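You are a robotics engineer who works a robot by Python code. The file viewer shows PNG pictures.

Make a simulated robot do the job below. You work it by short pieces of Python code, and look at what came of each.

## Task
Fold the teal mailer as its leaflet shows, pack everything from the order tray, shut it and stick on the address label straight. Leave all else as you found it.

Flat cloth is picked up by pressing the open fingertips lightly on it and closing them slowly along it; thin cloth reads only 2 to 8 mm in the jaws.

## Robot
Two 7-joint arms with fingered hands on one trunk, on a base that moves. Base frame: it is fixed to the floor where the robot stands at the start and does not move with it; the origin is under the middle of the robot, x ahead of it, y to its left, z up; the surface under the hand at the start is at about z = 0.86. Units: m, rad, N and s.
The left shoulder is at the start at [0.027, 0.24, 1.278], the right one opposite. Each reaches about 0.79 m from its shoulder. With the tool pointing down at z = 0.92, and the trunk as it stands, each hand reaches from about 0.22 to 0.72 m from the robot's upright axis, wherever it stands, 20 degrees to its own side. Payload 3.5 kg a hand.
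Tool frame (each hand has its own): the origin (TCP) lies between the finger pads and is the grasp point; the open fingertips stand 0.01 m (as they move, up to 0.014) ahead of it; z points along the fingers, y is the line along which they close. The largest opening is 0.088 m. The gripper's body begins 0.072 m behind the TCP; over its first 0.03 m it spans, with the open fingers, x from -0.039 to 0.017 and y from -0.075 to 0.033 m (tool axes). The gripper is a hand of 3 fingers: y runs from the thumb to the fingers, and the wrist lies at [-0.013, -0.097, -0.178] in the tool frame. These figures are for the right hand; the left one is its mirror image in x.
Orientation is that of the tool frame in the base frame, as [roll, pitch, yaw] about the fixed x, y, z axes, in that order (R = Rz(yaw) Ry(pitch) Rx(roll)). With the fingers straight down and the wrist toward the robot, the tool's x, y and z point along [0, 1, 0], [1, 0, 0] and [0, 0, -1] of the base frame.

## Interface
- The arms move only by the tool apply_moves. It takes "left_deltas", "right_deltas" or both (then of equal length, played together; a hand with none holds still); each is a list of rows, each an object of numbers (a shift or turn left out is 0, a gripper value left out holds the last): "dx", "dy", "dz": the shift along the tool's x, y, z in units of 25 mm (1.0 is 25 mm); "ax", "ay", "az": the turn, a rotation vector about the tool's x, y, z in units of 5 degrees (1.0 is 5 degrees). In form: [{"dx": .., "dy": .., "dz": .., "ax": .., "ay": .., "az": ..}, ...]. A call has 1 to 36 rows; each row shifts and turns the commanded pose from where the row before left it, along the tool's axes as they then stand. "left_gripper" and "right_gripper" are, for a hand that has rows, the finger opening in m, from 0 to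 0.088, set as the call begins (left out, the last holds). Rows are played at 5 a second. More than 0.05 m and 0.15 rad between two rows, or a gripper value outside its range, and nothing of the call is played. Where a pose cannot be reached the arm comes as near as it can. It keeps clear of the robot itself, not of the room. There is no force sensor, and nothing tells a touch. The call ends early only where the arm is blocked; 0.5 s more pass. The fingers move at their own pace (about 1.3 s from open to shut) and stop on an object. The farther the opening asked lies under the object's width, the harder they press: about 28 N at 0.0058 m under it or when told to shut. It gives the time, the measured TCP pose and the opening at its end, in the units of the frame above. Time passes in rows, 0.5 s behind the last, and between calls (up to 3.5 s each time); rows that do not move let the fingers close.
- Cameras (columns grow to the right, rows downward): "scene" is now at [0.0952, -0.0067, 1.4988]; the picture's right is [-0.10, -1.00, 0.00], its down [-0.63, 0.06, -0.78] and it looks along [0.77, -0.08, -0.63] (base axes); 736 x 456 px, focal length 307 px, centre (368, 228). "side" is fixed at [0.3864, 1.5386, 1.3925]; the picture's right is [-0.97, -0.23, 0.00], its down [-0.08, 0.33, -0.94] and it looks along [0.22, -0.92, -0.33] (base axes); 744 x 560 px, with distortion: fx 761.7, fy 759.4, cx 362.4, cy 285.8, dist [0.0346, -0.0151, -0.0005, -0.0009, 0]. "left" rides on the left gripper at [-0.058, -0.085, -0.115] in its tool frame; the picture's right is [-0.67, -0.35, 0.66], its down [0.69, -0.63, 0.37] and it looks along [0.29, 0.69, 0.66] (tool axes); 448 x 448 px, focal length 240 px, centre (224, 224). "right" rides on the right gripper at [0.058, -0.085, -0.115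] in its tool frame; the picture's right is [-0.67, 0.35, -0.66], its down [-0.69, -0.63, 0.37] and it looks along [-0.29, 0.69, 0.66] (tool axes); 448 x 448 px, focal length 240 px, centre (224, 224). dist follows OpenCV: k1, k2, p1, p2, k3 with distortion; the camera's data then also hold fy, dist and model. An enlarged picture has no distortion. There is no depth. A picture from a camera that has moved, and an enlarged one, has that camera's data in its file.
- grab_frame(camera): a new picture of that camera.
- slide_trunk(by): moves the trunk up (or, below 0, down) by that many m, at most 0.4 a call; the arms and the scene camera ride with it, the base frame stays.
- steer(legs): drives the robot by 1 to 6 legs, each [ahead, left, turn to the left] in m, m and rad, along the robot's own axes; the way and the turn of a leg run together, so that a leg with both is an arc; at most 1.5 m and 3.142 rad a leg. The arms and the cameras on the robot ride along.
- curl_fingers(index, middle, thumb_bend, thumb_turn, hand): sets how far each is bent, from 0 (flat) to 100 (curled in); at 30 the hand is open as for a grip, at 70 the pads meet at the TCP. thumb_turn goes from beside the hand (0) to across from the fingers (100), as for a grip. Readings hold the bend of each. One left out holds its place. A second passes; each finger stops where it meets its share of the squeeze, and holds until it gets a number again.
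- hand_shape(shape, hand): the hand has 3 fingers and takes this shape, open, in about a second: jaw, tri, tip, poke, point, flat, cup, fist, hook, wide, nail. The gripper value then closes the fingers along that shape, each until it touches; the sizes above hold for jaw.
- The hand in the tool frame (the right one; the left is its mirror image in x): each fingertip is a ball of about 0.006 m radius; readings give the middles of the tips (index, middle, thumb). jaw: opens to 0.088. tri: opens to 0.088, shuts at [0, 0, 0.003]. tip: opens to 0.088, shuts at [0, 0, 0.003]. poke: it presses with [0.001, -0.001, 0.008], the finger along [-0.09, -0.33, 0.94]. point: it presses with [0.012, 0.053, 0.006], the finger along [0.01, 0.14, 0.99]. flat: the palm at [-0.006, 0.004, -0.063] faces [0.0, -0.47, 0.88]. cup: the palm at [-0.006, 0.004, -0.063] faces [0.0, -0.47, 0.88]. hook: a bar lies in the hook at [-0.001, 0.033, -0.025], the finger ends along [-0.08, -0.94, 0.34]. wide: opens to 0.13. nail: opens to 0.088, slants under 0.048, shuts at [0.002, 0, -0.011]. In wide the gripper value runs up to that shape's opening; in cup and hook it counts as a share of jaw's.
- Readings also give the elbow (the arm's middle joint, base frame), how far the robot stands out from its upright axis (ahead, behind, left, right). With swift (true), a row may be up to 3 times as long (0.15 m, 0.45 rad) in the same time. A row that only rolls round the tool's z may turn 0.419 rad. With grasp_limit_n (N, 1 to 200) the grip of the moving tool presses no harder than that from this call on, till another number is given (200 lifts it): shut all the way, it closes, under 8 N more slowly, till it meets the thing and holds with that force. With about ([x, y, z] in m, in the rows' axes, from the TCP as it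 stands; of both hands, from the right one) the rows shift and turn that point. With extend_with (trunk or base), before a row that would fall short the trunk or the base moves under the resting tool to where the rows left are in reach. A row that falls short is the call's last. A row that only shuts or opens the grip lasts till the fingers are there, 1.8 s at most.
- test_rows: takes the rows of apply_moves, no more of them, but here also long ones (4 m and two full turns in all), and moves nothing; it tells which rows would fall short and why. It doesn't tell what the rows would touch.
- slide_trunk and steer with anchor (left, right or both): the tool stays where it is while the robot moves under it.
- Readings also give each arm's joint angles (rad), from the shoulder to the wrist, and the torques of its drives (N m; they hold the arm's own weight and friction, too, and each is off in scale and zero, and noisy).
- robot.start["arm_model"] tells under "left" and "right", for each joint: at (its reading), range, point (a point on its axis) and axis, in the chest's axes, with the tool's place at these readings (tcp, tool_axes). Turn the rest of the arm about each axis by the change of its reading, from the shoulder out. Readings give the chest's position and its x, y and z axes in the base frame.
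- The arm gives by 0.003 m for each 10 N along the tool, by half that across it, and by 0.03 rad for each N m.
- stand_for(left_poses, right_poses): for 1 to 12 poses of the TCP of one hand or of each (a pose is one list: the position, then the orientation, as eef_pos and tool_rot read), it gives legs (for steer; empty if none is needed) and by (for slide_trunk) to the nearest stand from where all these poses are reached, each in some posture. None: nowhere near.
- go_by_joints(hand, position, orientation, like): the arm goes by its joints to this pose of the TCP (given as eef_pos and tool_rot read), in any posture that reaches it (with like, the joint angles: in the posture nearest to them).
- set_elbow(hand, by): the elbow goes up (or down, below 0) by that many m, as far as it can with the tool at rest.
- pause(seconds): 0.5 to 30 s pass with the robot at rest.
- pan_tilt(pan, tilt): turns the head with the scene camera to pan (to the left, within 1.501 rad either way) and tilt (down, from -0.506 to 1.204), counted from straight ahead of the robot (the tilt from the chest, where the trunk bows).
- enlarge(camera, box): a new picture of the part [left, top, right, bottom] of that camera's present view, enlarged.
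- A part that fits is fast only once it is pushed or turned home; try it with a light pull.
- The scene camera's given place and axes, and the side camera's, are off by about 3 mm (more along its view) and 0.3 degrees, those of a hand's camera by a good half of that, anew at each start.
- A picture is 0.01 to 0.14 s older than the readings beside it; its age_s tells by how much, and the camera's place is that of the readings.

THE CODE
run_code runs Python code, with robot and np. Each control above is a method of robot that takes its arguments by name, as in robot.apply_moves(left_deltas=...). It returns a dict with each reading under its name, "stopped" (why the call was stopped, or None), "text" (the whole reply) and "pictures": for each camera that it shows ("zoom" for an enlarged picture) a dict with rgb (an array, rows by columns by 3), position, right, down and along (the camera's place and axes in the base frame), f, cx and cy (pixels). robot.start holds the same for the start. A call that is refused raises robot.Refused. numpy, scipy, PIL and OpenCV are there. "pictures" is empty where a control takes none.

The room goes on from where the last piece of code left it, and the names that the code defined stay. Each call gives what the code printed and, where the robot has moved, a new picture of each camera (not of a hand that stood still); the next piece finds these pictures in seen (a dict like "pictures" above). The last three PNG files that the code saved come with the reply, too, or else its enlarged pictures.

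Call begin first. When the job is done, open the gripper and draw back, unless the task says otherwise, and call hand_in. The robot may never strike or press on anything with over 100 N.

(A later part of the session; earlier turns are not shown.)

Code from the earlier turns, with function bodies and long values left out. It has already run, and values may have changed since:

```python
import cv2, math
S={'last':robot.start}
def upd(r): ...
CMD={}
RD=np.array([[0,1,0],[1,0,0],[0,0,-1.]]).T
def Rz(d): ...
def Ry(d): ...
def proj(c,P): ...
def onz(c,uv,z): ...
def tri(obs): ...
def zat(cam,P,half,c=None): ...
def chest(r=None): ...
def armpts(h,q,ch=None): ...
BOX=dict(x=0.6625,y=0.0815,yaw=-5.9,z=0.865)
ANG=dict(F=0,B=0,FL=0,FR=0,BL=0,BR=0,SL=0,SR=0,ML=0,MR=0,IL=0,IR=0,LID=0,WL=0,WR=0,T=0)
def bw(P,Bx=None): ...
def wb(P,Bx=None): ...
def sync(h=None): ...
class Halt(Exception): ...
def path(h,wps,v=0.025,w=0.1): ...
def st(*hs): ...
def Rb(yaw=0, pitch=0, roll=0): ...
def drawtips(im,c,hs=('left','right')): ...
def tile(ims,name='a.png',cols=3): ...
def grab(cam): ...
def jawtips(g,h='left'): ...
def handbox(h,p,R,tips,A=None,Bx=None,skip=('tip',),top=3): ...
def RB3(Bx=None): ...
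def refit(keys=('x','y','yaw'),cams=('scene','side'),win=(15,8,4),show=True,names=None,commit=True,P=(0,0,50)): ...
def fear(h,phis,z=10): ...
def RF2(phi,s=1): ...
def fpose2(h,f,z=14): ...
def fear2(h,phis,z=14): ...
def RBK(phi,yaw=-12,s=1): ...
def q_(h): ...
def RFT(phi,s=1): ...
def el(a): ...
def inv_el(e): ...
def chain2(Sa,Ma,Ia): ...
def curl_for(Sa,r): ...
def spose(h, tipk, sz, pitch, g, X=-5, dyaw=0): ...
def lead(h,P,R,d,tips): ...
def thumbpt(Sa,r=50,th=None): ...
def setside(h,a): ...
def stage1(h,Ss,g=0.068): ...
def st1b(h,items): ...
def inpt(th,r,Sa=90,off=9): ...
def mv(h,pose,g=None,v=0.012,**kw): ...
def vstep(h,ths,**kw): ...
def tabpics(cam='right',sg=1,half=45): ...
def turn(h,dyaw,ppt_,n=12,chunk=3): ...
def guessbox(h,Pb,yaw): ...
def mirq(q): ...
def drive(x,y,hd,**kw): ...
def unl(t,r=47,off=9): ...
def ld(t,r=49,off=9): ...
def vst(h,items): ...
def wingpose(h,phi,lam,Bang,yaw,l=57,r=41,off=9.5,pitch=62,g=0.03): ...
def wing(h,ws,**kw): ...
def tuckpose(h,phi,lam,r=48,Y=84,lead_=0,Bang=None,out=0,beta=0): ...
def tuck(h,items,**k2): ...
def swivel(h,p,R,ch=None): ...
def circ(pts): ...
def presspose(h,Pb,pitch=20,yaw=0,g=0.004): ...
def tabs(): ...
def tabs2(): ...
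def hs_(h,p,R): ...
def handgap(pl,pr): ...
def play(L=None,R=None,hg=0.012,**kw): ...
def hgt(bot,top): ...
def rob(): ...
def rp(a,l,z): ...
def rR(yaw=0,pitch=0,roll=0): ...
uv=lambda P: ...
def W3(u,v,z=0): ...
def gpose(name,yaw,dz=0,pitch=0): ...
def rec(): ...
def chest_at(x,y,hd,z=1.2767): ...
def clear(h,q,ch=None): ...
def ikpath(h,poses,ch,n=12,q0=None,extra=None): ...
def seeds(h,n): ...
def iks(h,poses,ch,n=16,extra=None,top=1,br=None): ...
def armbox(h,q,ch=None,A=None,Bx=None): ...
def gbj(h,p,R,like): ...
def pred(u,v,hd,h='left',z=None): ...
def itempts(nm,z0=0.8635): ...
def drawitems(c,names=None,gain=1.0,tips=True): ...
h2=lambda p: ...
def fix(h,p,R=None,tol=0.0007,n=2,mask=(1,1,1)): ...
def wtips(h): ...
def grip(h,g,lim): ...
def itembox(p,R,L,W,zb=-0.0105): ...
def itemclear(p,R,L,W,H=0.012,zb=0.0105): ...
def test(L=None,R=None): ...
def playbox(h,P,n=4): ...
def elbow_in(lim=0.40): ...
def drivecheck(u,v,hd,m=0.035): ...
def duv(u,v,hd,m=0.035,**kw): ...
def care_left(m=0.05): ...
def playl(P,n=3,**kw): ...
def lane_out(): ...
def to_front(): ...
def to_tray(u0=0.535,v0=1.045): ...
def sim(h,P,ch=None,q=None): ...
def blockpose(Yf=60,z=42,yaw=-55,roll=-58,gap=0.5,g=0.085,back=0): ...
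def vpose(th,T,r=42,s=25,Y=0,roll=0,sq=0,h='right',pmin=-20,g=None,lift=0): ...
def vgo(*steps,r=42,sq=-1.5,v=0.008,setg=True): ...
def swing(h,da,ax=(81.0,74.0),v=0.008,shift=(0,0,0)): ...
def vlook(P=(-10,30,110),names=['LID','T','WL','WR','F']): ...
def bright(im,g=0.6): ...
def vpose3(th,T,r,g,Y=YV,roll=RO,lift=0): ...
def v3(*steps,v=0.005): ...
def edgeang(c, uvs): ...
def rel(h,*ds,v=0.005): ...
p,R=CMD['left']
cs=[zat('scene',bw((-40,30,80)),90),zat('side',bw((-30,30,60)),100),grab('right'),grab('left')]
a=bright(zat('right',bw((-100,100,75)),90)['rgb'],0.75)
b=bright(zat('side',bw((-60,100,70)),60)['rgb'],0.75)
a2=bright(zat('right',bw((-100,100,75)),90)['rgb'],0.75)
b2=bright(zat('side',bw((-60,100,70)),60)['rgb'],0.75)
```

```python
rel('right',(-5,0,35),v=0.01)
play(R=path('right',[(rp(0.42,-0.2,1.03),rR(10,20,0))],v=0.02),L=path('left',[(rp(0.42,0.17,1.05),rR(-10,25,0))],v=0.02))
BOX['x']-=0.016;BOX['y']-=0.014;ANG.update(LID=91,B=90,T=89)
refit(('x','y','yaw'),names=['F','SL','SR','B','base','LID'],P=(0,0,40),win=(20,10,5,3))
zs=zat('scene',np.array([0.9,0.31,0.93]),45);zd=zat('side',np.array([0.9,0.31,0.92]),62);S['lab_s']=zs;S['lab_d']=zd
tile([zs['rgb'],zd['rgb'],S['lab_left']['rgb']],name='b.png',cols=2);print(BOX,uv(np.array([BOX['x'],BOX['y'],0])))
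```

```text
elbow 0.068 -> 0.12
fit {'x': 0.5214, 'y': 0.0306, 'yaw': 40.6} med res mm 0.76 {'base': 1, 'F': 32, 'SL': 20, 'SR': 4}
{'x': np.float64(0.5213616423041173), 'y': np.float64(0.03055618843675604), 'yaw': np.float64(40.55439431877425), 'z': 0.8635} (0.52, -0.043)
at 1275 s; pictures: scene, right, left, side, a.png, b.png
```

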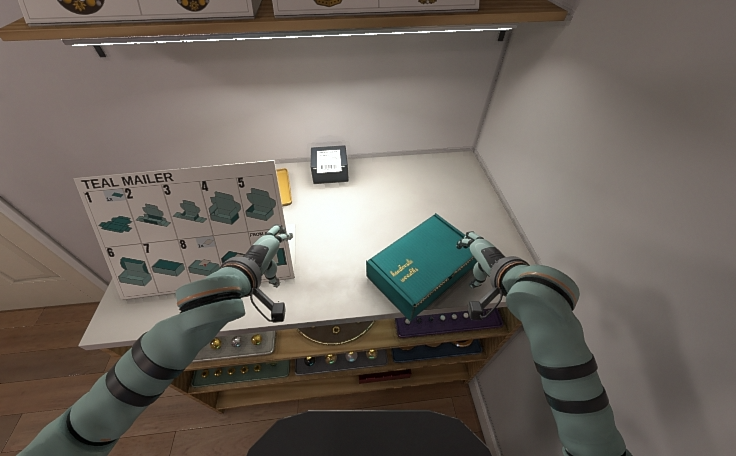

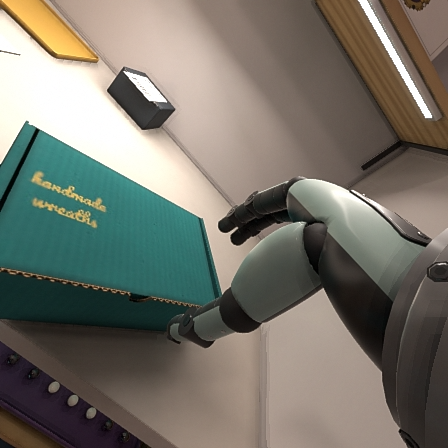

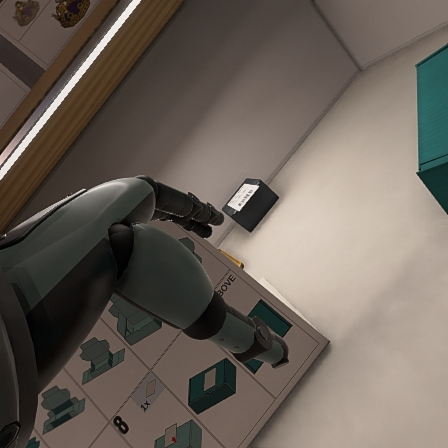

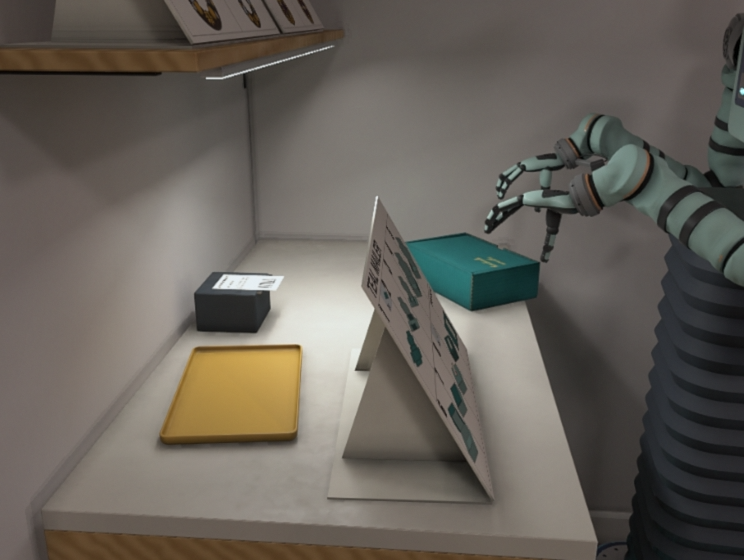

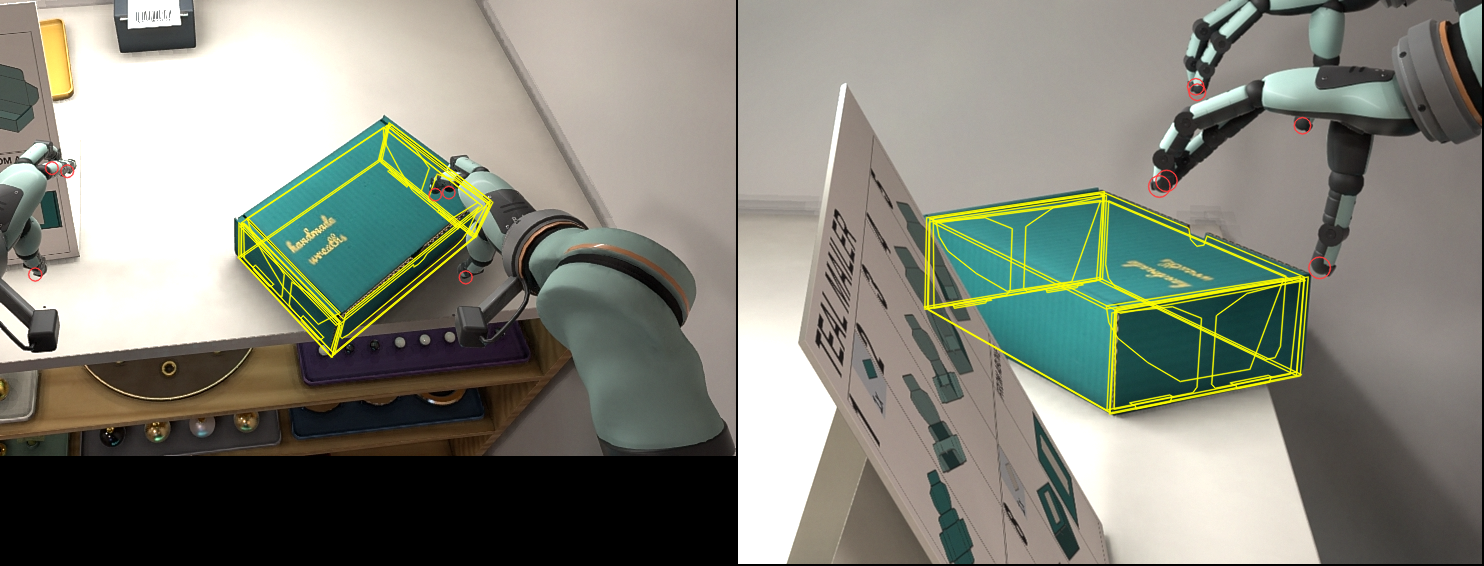

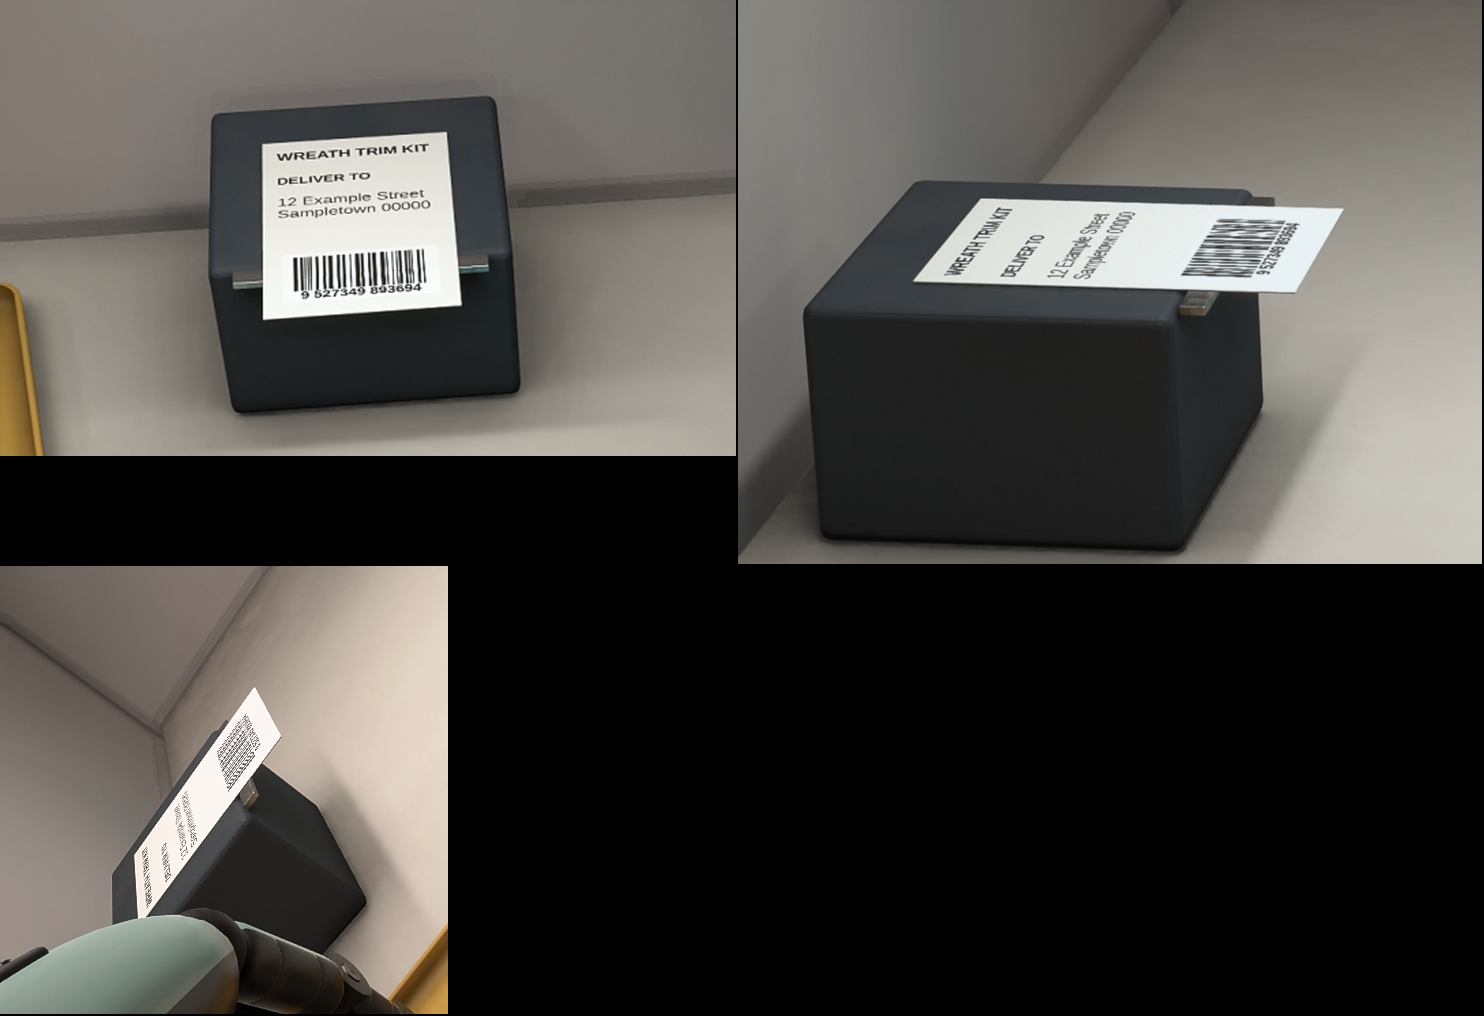

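```python
zs,zd,zl=S['lab_s'],S['lab_d'],S['lab_left']
C={}
for nm,a,b,c in [('FL',(262,143),(176,281),None),('FR',(446,132),(244,199),(135,287)),('NR',(461,305),(605,208),(254,121)),('NL',(263,320),(558,293),(281,171))]:
    P,e=tri([(zs,a),(zd,b)]);C[nm]=P;print(nm,P.round(4),e,uv(P),tri([(zd,b),(zl,c)]) if c else '',onz(zd,b,0.9315).round(4))
print(np.linalg.norm(C['FL']-C['NL']),np.linalg.norm(C['FR']-C['NR']),np.linalg.norm(C['FL']-C['FR']),np.linalg.norm(C['NL']-C['NR']))
for nm,a,b in [('bar L',(233,288),(466,312)),('print top NL',(211,275),(430,322)),('print bot NL',(235,411),(445,549))]:
    P,e=tri([(zs,a),(zd,b)]);print(nm,P.round(4),e,uv(P))
```

```text
FL [0.9433 0.3609 0.9379] [0.0027, 0.0027] (0.985, 0.224)  [0.9468 0.3503 0.9315]
FR [0.9537 0.286  0.9378] [0.0025, 0.0025] (0.985, 0.149) (array([0.9447, 0.3016, 0.9422]), [0.0009, 0.0009]) [0.9575 0.2745 0.9315]
NR [0.8411 0.27   0.9382] [0.0023, 0.0023] (0.871, 0.149) (array([0.8392, 0.2737, 0.9386]), [0.0012, 0.0012]) [0.8446 0.2564 0.9315]
NL [0.83   0.3447 0.9377] [0.0025, 0.0025] (0.87, 0.224) (array([0.8326, 0.3353, 0.9333]), [0.0013, 0.0013]) [0.8326 0.3338 0.9315]
0.1144441080731178 0.11376154242533403 0.0755663110662025 0.0755803701657616
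bar L [0.8528 0.3599 0.935 ] [0.0022, 0.0022] (0.895, 0.236)
print top NL [0.8604 0.3697 0.9349] [0.0024, 0.0024] (0.904, 0.245)
print bot NL [0.86   0.3697 0.8645] [0.0035, 0.0035] (0.904, 0.245)
at 1275 s; pictures: none, as the robot has not moved
```

View /workdir/runs/start0/leaf.png

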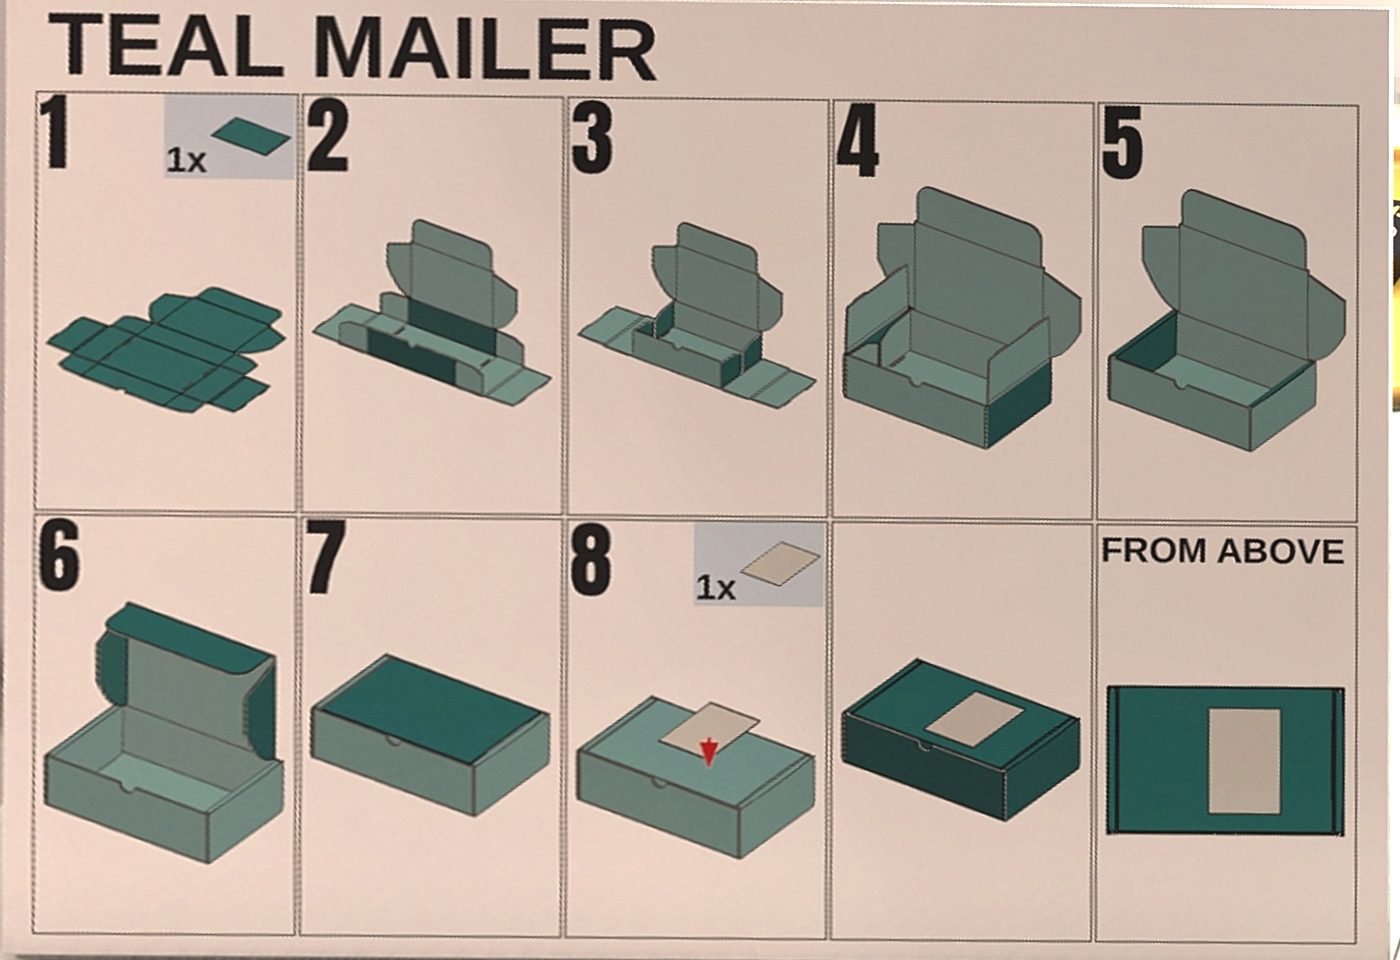

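```python
duv(-0.13,0.18,5)
upd(robot.slide_trunk(by=-0.07));sync()
CL=['F','SL','SR','B','base','LID']
refit(('x','y','yaw'),names=CL,P=(0,0,40),win=(8,4,3),show=False)
def pushpose(Pb,yaw,pitch=45,g=0.024):
    R=Rb(yaw,pitch,0);t=np.array(jawtips(g,'right'))[:2].mean(0);return bw(Pb)-R@t,R
def arcpush(Y,da,piv=(0,-64),n=10,yaw0=-12,k=0.7):
    p0,R0=pushpose((-89,Y,46),yaw0);c=bw((piv[0],piv[1],0));return [(c+Rz(da*i/n)@(p0-c),Rz(da*k*i/n)@R0) for i in range(1,n+1)]
W=[pushpose((-125,98,110),-12),pushpose((-115,98,50),-12),pushpose((-93,98,46),-12)]
P=path('right',W,v=0.018);AP=arcpush(98,-18)
test(R=P+AP);print(sim('right',P+AP),min(handbox('right',*w,jawtips(0.024,'right'),skip=(),top=1)[0][1] for w in P[:-2]),handgap(CMD['left'],P[-1]))
play(R=P,gr=0.024);play(R=AP);st('right')
def moved(da,piv=(0,-64)):
    c=bw((piv[0],piv[1],0));o=bw((0,0,0));o=c+Rz(da)@(o-c);BOX.update(x=o[0],y=o[1],yaw=BOX['yaw']+da)
moved(-18);refit(('x','y','yaw'),names=CL,P=(0,0,40),win=(25,12,6,3))
```

```text
robot [-0.1541, 0.158, 0.093]
uv (-0.13, 0.178) 5.3 {'left': ('tab', 0.264), 'right': ('wall', 0.166)}
fit {'x': 0.5213, 'y': 0.0313, 'yaw': 40.4} med res mm 0.53 {'base': 1, 'F': 31, 'SL': 20, 'SR': 4}
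right every row is in reach
(np.float64(0.0), {'wall': 0.096, 'leaf': 0.276, 'shelf': 0.52, 'back': 0.598, 'tab': 0.069}, [0.14, -0.1, -0.1, 1.49, 0.14, -0.2, -0.12], np.float64(-1.12)) 24 0.28889308417338466
right box [-46.  127.9  36.5] m-cmd [-0.4  1.2  1.1] rot [ 0.1 -0.2  0.2] w 0.022 [59.0, 59.0, 60.0, 100.0] tips [[-30.0, 126.4, 47.1], [-35.7, 113.3, 47.3], [-56.4, 132.6, 20.9]] wall 0.231 leaf 0.279
fit {'x': 0.5448, 'y': 0.0494, 'yaw': 29.0} med res mm 0.48 {'F': 31, 'SL': 21, 'SR': 2}
at 1286 s; pictures: scene, right, left, side, a.png
```

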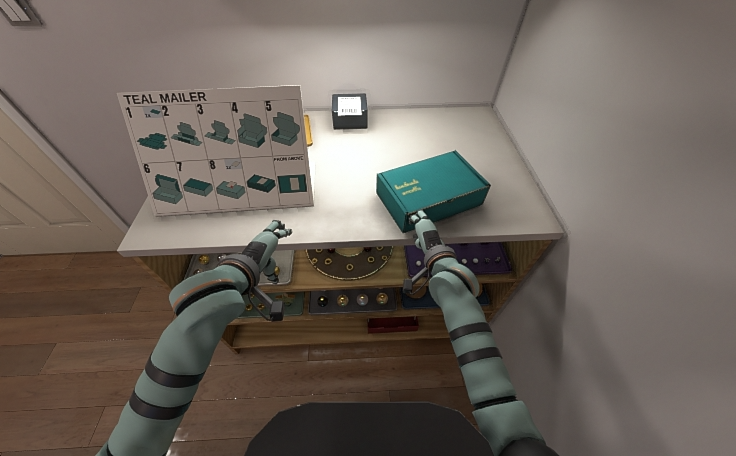

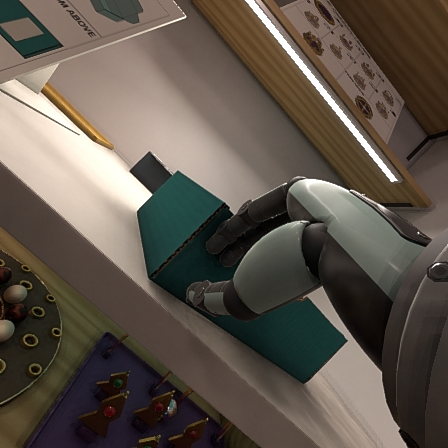

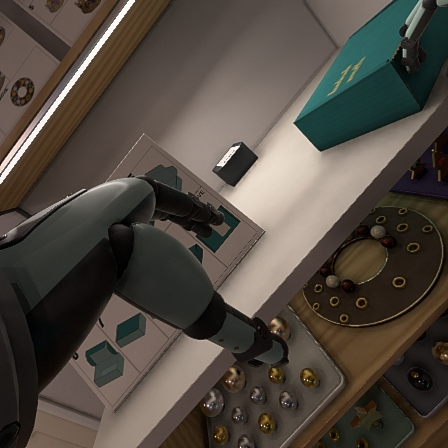

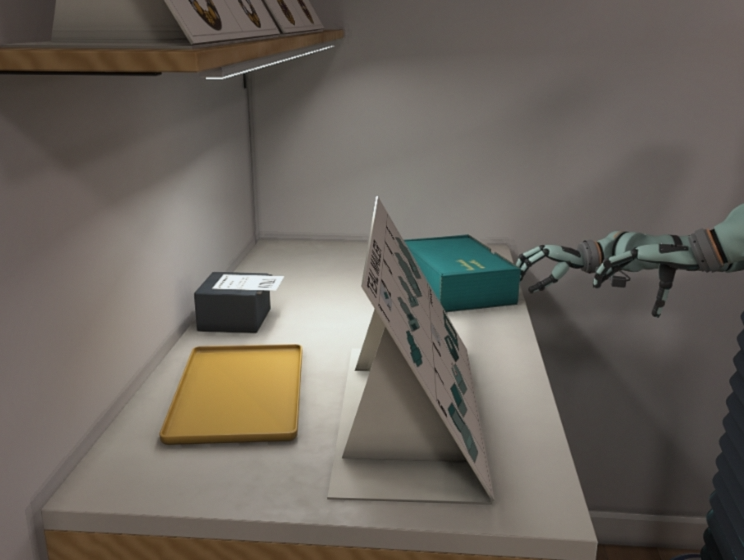

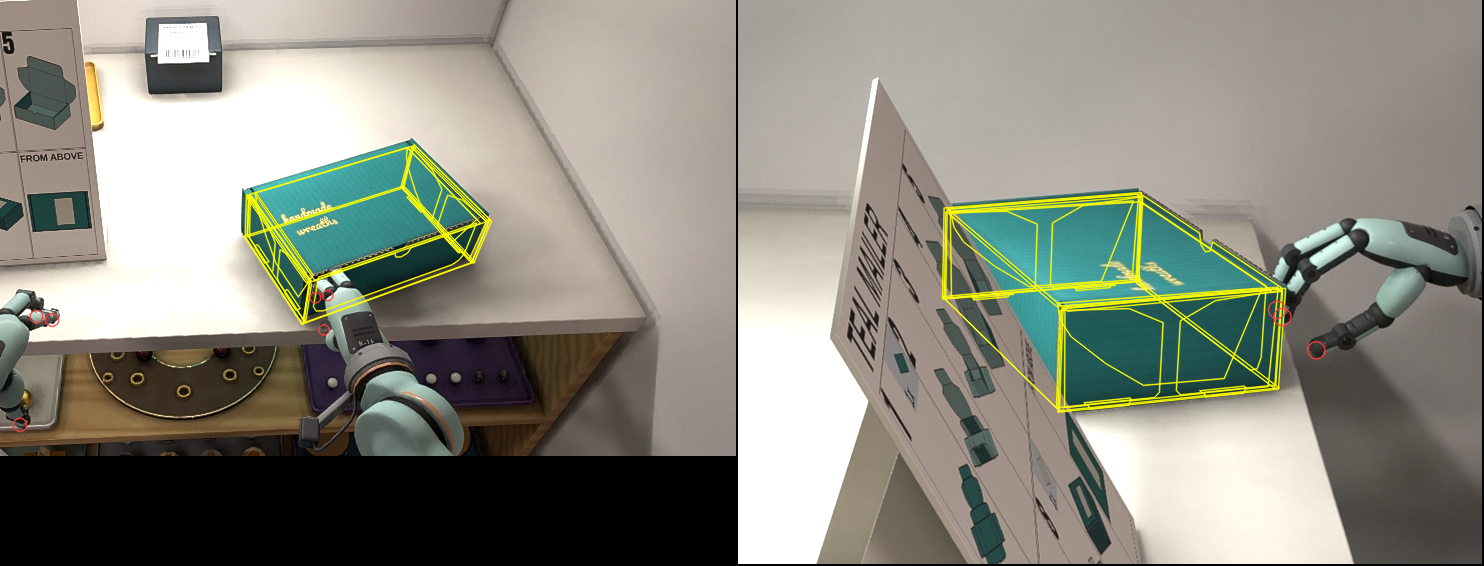

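```python
rel('right',(-25,0,5),(-15,-20,70),v=0.015)
LAB=dict(u=0.870,v=0.186,z=0.937)
def labpose(pitch=62,depth=0.013,back=0,yaw=0,dz=0):
    R=Rz(8.1+yaw)@Ry(-pitch)@RD
    return W3(LAB['u']+depth-back,LAB['v'],LAB['z']+dz)-R@np.array([-0.001,0,0.003]),R
Pl=[labpose(back=0.06),labpose(),labpose(dz=0.06),labpose(dz=0.08,back=0.08)]
def armbox2(h,q,ch=None):
    L=armpts(h,q,ch)[:-4];W=np.array([l[0] for l in L]);r=np.array([l[1] for l in L]);Pb=wb(W)
    d=np.linalg.norm(np.maximum(np.abs(Pb-[0,0,37])-[83,127,39],0),axis=1)/1000-r;return float(d.min())
for u0,v0,hd,z in [(0.13,0.35,8,1.2),(0.13,0.45,8,1.2),(0.13,0.35,8,1.14),(0.13,0.42,8,1.14),(0.12,0.3,25,1.2),(0.12,0.38,25,1.2),(0.12,0.35,35,1.22),(0.12,0.35,25,1.15)]:
    P0=W3(u0,v0);r=iks('right',Pl,chest_at(P0[0],P0[1],hd,z),n=16,extra=armbox2)
    print((u0,v0,hd,z),r)
```

```text
(0.13, 0.35, 8, 1.2) (0.032, {'wall': 0.396, 'leaf': 0.041, 'shelf': 0.237, 'back': 0.144, 'tab': 0.019, 'x': 0.002}, 0.16, [0.63, -0.24, 0.41, 1.18, -1.02, 0.18, 0.58], [0.55, 0.09, -0.11, 1.51, -0.69, -0.4, 0.98])
(0.13, 0.45, 8, 1.2) (0.041, {'wall': 0.473, 'leaf': 0.041, 'shelf': 0.237, 'back': 0.144, 'tab': 0.019, 'x': 0.012}, 0.19, [0.67, -0.16, 0.67, 1.21, 1.64, -0.43, -1.8], [0.65, -0.21, 0.6, 1.54, 0.95, -0.5, -1.03])
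(0.13, 0.35, 8, 1.14) (0.013, {'wall': 0.403, 'leaf': 0.041, 'shelf': 0.238, 'back': 0.144, 'tab': -0.017, 'x': -0.002}, 0.1, [0.63, -0.24, 0.31, 1.48, 0.37, -0.18, -0.59], [0.68, -0.3, 0.32, 1.73, 0.17, -0.49, -0.3])
(0.13, 0.42, 8, 1.14) (0.007, {'wall': 0.473, 'leaf': 0.041, 'shelf': 0.237, 'back': 0.144, 'tab': -0.023, 'x': 0.002}, 0.2, [0.59, -0.04, 0.28, 1.5, 0.54, -0.24, -0.53], [0.69, -0.2, 0.45, 1.76, 0.5, -0.59, -0.48])
(0.12, 0.3, 25, 1.2) (0.029, {'wall': 0.375, 'leaf': 0.041, 'shelf': 0.237, 'back': 0.144, 'tab': 0.013, 'x': -0.001}, 0.22, [0.46, -0.18, 0.47, 1.46, -0.68, 0.03, 0.36], [0.4, -0.05, 0.24, 1.75, -0.49, -0.37, 0.52])
(0.12, 0.38, 25, 1.2) (0.029, {'wall': 0.396, 'leaf': 0.041, 'shelf': 0.237, 'back': 0.144, 'tab': 0.004, 'x': -0.001}, 0.47, [0.34, 0.07, 0.37, 1.5, -0.69, -0.03, 0.69], [0.28, 0.3, 0.15, 1.79, -0.44, -0.46, 0.88])
(0.12, 0.35, 35, 1.22) (0.03, {'wall': 0.422, 'leaf': 0.041, 'shelf': 0.237, 'back': 0.144, 'tab': 0.012, 'x': -0.0}, 0.4, [0.25, -0.0, 0.55, 1.56, -0.58, 0.03, 0.48], [0.16, 0.14, 0.37, 1.86, -0.41, -0.37, 0.65])
(0.12, 0.35, 25, 1.15) (0.002, {'wall': 0.431, 'leaf': 0.041, 'shelf': 0.237, 'back': 0.144, 'tab': -0.028, 'x': 0.006}, 0.08, [0.49, -0.17, 0.57, 1.72, 0.58, -0.28, -0.71], [0.65, -0.32, 0.74, 1.97, 0.51, -0.63, -0.64])
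at 1288 s; pictures: scene, right, side
```

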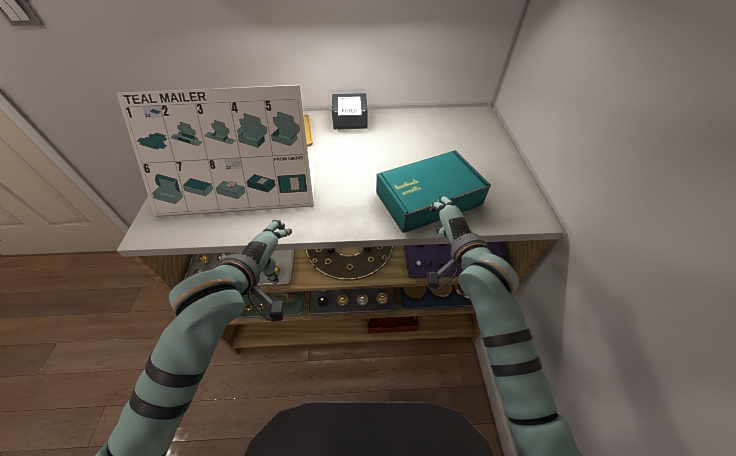

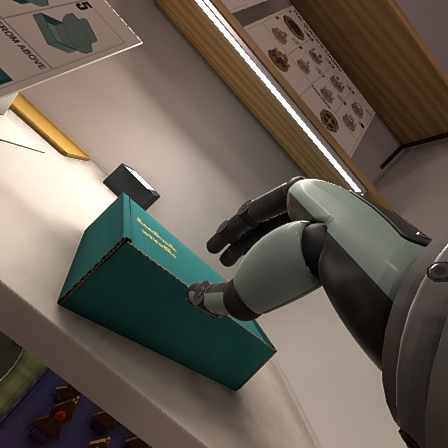

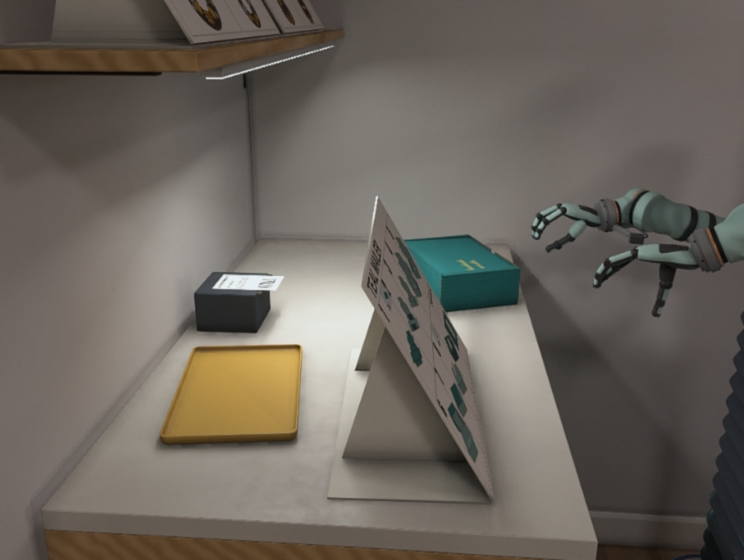

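```python
play(R=path('right',[(rp(0.42,-0.24,1.04),rR(0,30,0))],v=0.02),L=path('left',[(rp(0.44,0.14,1.03),rR(-25,35,0))],v=0.02),gl=0.024)
duv(0.02,0.14,3)
def pushl(Pb,yaw,pitch=42,g=0.024):
    R=Rb(yaw,pitch,0);t=np.array(jawtips(g,'left'))[:2].mean(0);return bw(Pb)-R@t,R
W=[pushl((45,160,105),-68),pushl((52,152,52),-70),pushl((55,138,48),-70)]
P=path('left',W,v=0.015);p0,R0=W[-1];Pe=[(p0+RB3()@np.array([-0.002*k/12,-0.070*k/12,0]),Rz(-8*k/12)@R0) for k in range(1,13)]
test(L=P+Pe);print(sim('left',P+Pe),[handbox('left',*w,jawtips(0.024,'left'),skip=(),top=2) for w in W],handgap(Pe[-1],CMD['right']))
play(L=P);play(L=Pe);st('left')
moved(-15,(-200,0));refit(('x','y','yaw'),names=CL,P=(0,0,40),win=(25,12,6,3));print(uv(bw((0,0,0))),uv(bw((83,127,0))))
```

```text
robot [-0.003, 0.1436, 0.047]
uv (0.017, 0.143) 2.7 {'left': ('leaf', 0.142), 'right': ('wall', 0.122)}
left every row is in reach
(np.float64(0.0002), {'wall': 0.396, 'leaf': 0.076, 'shelf': 0.389, 'back': 0.454, 'tab': 0.043}, [0.79, 0.46, -1.15, 1.21, 0.68, 0.16, 0.16], np.float64(-0.91)) [[('SL:tip', 40), ('ML:tip', 40)], [('SL:fing', 15), ('ML:fing', 15)], [('SL:fing', 1), ('ML:fing', 1)]] 0.22982657848125426
left box [44.9 82.9 40.9] m-cmd [-1.4  0.5  2.7] rot [ 0.2 -0.1  0.2] w 0.025 [60.0, 59.0, 58.0, 100.0] tips [[43.2, 67.6, 49.9], [56.8, 70.0, 50.2], [42.3, 94.6, 26.9]] wall 0.395 leaf 0.081
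fit {'x': 0.56, 'y': 0.001, 'yaw': 23.2} med res mm 0.22 {'F': 21, 'SR': 11}
(0.555, -0.078) (0.602, 0.066)
at 1301 s; pictures: scene, right, left, side, a.png
```

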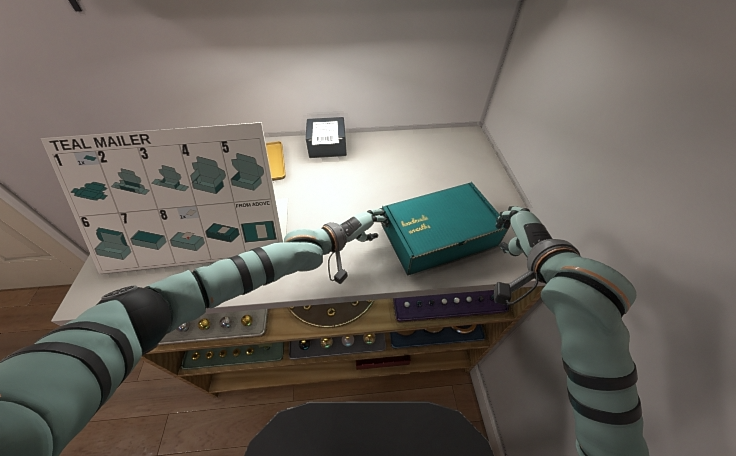

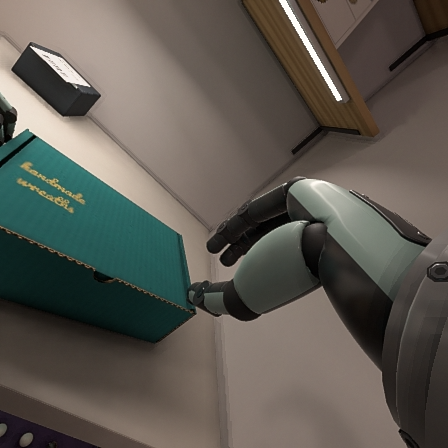

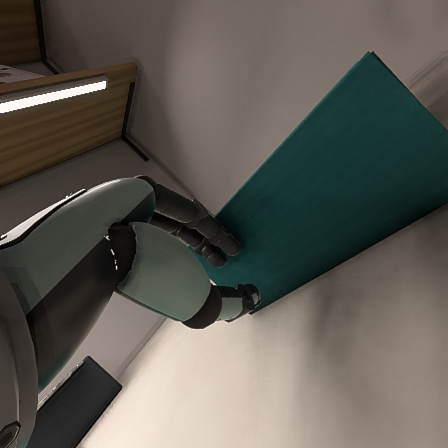

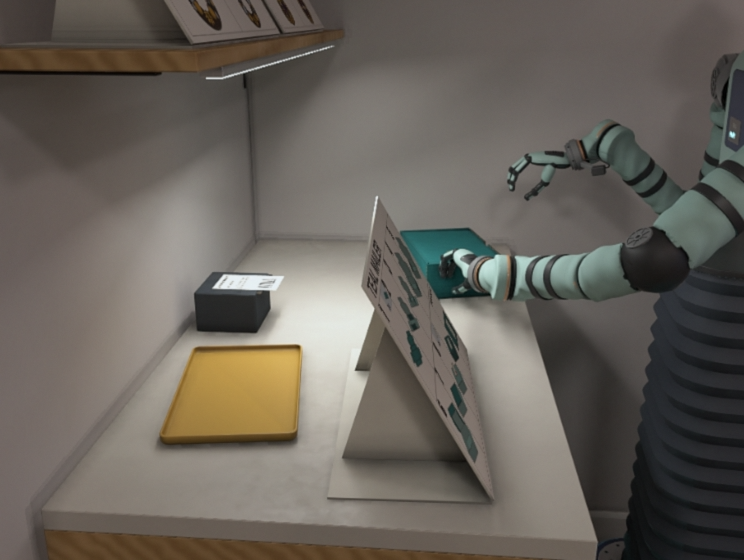

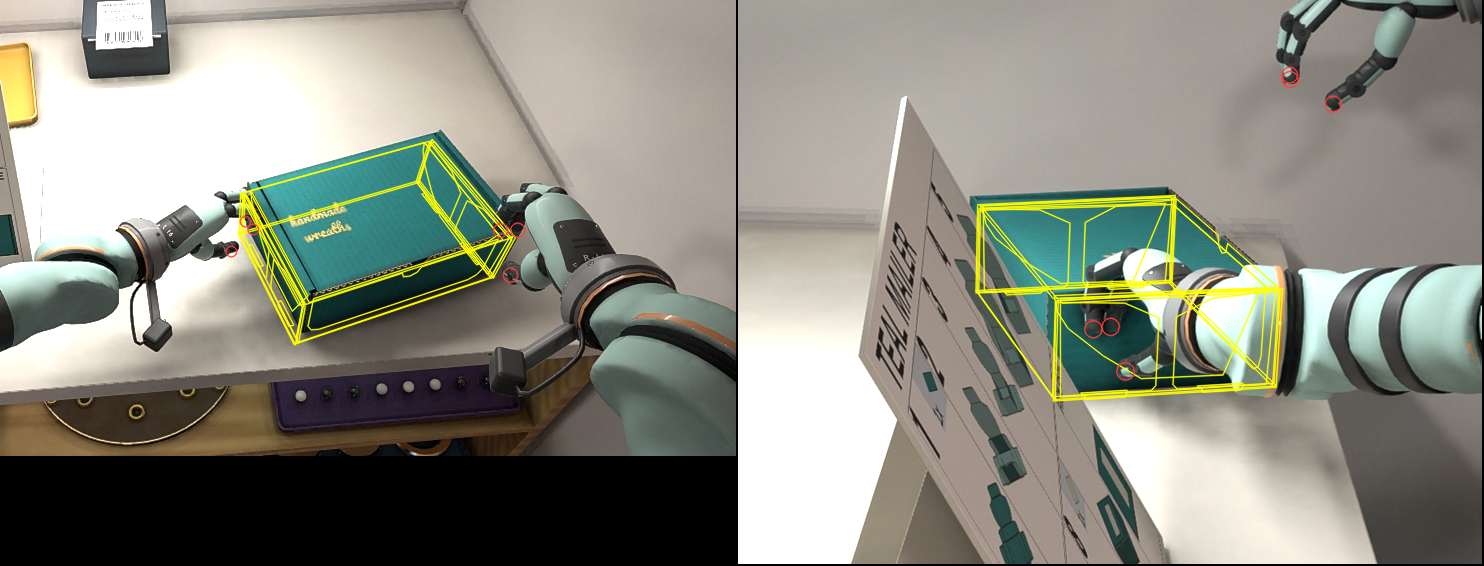

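```python
rel('left',(0,25,5),(-20,20,70),v=0.015)
mv('left',(rp(0.40,0.22,1.08),rR(0,35,0)),v=0.025)
BOX['x']+=0.008;BOX['y']-=0.010
refit(('x','y','yaw'),names=CL,P=(0,0,40),win=(15,8,5,3));print(uv(bw((0,0,0))),uv(bw((83,127,0))))
for u0,v0,hd,z in [(0.13,0.3,8,1.23),(0.13,0.38,8,1.23),(0.12,0.3,22,1.23),(0.12,0.3,22,1.27),(0.1,0.33,22,1.24),(0.11,0.28,30,1.26)]:
    P0=W3(u0,v0);r=iks('right',Pl,chest_at(P0[0],P0[1],hd,z),n=16,extra=armbox2)
    print((u0,v0,hd,z),r)
```

```text
['left hand out of reach, approached as far as the arm can: row 2 (row 2: joint 4 at its end (1 is at the shoulder); short by 0.003 m and 0.017 rad)'] rows 8 of 11
Traceback (most recent call last):
  File "code232", line 2, in <module>
    mv('left',(rp(0.40,0.22,1.08),rR(0,35,0)),v=0.025)
    ~~^^^^^^^^^^^^^^^^^^^^^^^^^^^^^^^^^^^^^^^^^^^^^^^^
  File "code122", line 4, in mv
    k='L' if h=='left' else 'R';return play(**{k:path(h,[pose],v=v),'g'+k.lower():g},**kw)
                                       ~~~~^^^^^^^^^^^^^^^^^^^^^^^^^^^^^^^^^^^^^^^^^^^^^^^
  File "code164", line 16, in play
    return _play0(L=L,R=R,**kw)
  File "code41", line 27, in play
    raise Halt('stopped/short')
Halt: stopped/short
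at 1308 s; pictures: scene, left, side
```

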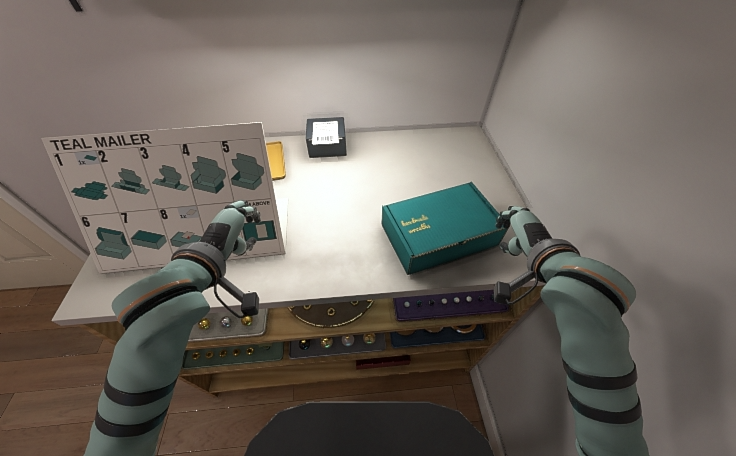

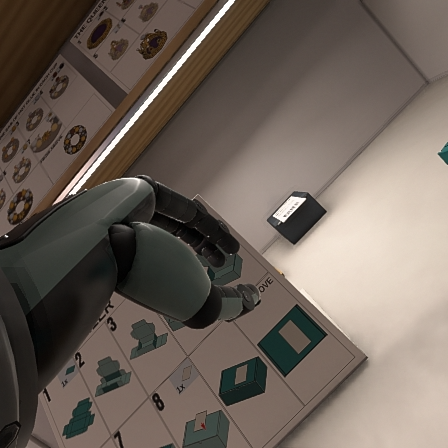

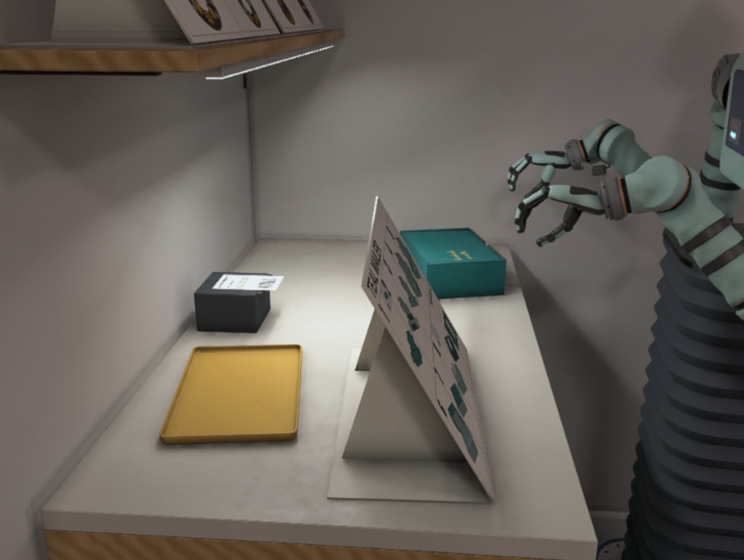

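```python
BOX['x']+=0.008;BOX['y']-=0.010
refit(('x','y','yaw'),names=CL,P=(0,0,40),win=(15,8,5,3));print(uv(bw((0,0,0))),uv(bw((83,127,0))));st()
for u0,v0,hd,z in [(0.13,0.3,8,1.23),(0.13,0.38,8,1.23),(0.12,0.3,22,1.23),(0.12,0.3,22,1.27),(0.1,0.33,22,1.24),(0.11,0.28,30,1.26)]:
    P0=W3(u0,v0);r=iks('right',Pl,chest_at(P0[0],P0[1],hd,z),n=16,extra=armbox2)
    print((u0,v0,hd,z),r)
```

```text
fit {'x': 0.5657, 'y': -0.0114, 'yaw': 22.7} med res mm 0.47 {'F': 31, 'SL': 21, 'SR': 5}
(0.558, -0.091) (0.607, 0.053)
left box [-12.4 407.2 205.4] m-cmd [0. 0. 0.] rot [0. 0. 0.] w 0.0251 [59.0, 59.0, 58.0, 100.0] tips [[-0.5, 395.6, 213.5], [5.9, 408.4, 213.1], [-24.6, 412.9, 192.7]] wall 0.597 leaf 0.175
right box [-149.   -10.3  177.5] m-cmd [-0.7 -1.4  0.5] rot [ 0.  -0.2  0.2] w 0.022 [59.0, 59.0, 60.0, 100.0] tips [[-130.9, -11.2, 183.7], [-135.4, -24.7, 183.9], [-163.3, -5.3, 165.4]] wall 0.123 leaf 0.466
(0.13, 0.3, 8, 1.23) None
(0.13, 0.38, 8, 1.23) (0.041, {'wall': 0.39, 'leaf': 0.041, 'shelf': 0.237, 'back': 0.144, 'tab': 0.019, 'x': 0.058}, 0.31, [0.61, 0.24, -0.34, 1.03, 1.18, 0.48, -1.02], [0.52, 0.2, -0.18, 1.41, 2.02, 0.35, -1.96])
(0.12, 0.3, 22, 1.23) (0.041, {'wall': 0.368, 'leaf': 0.041, 'shelf': 0.238, 'back': 0.144, 'tab': 0.019, 'x': 0.041}, 0.42, [0.43, 0.08, 0.04, 1.24, -1.82, -0.38, 2.07], [0.39, 0.02, 0.1, 1.59, -0.91, -0.35, 1.03])
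(0.12, 0.3, 22, 1.27) (0.041, {'wall': 0.366, 'leaf': 0.041, 'shelf': 0.237, 'back': 0.144, 'tab': 0.019, 'x': 0.065}, 0.17, [0.59, -0.23, 0.73, 1.01, -0.75, 0.44, 0.04], [0.44, -0.23, 0.43, 1.43, -0.74, 0.03, 0.39])
(0.1, 0.33, 22, 1.24) (0.041, {'wall': 0.397, 'leaf': 0.041, 'shelf': 0.237, 'back': 0.144, 'tab': 0.019, 'x': 0.067}, 0.18, [0.66, -0.22, 0.85, 1.12, -1.18, 0.4, 0.46], [0.41, 0.11, 0.12, 1.49, -0.99, -0.3, 1.18])
(0.11, 0.28, 30, 1.26) (0.041, {'wall': 0.36, 'leaf': 0.041, 'shelf': 0.237, 'back': 0.144, 'tab': 0.019, 'x': 0.063}, 0.19, [0.47, -0.16, 0.62, 1.18, -0.33, 0.31, -0.16], [0.4, -0.21, 0.51, 1.56, -0.27, -0.04, -0.04])
at 1308 s; pictures: a.png
```

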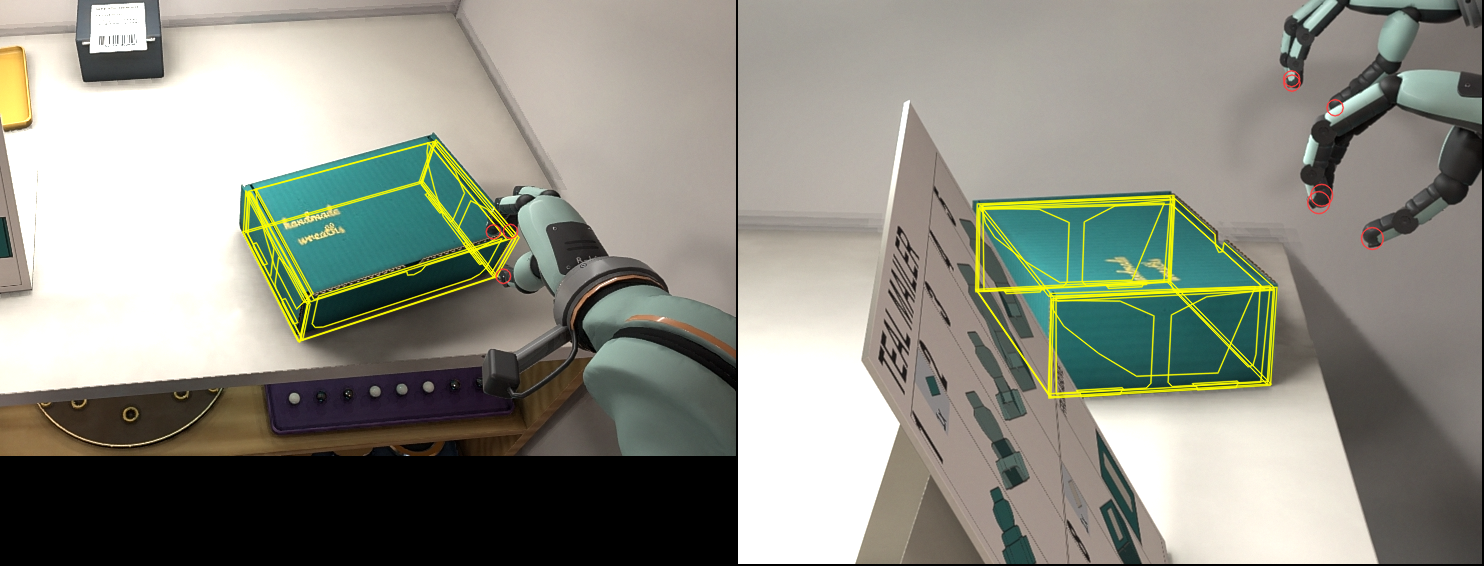

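```python
duv(0.02,0.29,22);duv(0.115,0.30,rob()[1])
upd(robot.slide_trunk(by=float(1.235-chest()[0][2])));sync();st()
upd(robot.pan_tilt(pan=-0.35,tilt=0.75))
W=[labpose(pitch=50,back=0.14,dz=0.06),labpose(pitch=60,back=0.06,dz=0.012)]
P=path('right',W,v=0.015,w=0.07);test(R=P+[labpose(pitch=62,back=0.03),labpose()]);print(sim('right',P))
def playr(P,n=2,**kw):
    for i in range(0,len(P),n):
        play(R=P[i:i+n],**(kw if i==0 else {}));q=S['last']['right_joint angles'];c=clear('right',q)
        if armbox2('right',q)<0.012 or c['tab']<0.008: raise Halt('near box/table %.3f %.3f'%(armbox2('right',q),c['tab']))
    print(q,c,round(armbox2('right',q),3))
playr(P,gr=0.03)
LC=lambda dv=0:np.array([W3(LAB['u']+a,LAB['v']+b,LAB['z']) for a,b in [(0,0.038),(0,-0.038),(0.114,-0.038),(0.114,0.038),(0,0.038)]])
def drawlab(c,Q=None,col=(0,255,0)):
    im=c['rgb'].copy();cv2.polylines(im,[(proj(c,LC() if Q is None else Q)*16).astype(np.int32)],False,col,1,cv2.LINE_AA,4);return drawtips(im,c)
Pc=W3(0.86,0.186,0.93);zr=zat('right',Pc,110);S['lr0']=zr
tile([drawlab(zat('side',Pc,75)),drawlab(zr),drawlab(zat('scene',Pc,55))],cols=2)
```

```text
robot [-0.0198, 0.2876, 0.391]
uv (0.021, 0.288) 22.4 {'left': ('leaf', 0.229), 'right': ('leaf', 0.179)}
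robot [0.0695, 0.318, 0.385]
uv (0.114, 0.305) 22.1 {'left': ('leaf', 0.146), 'right': ('leaf', 0.12)}
left box [ 81.1 687.4 162.2] m-cmd [0. 0. 0.] rot [0. 0. 0.] w 0.0251 [59.0, 59.0, 58.0, 100.0] tips [[96.4, 680.4, 170.0], [98.2, 694.6, 169.5], [67.6, 688.7, 149.8]] wall 0.835 leaf 0.126
right box [ 88.  248.9 142.3] m-cmd [0. 0. 0.] rot [0. 0. 0.] w 0.022 [59.0, 59.0, 60.0, 100.0] tips [[105.4, 254.1, 148.5], [105.6, 239.8, 148.8], [72.9, 248.9, 130.2]] wall 0.323 leaf 0.116
right every row is in reach
(np.float64(0.0001), {'wall': 0.328, 'leaf': 0.028, 'shelf': 0.263, 'back': 0.204, 'tab': 0.039}, [0.56, -0.24, 0.61, 1.28, -1.07, 0.16, 0.57], np.float64(-1.33))
[0.433, 0.227, -0.12, 1.293, -1.347, -0.494, 1.833] {'wall': 0.355, 'leaf': 0.056, 'shelf': 0.304, 'back': 0.205, 'tab': 0.039} 0.034
at 1322 s; pictures: scene, right, left, side, a.png
```

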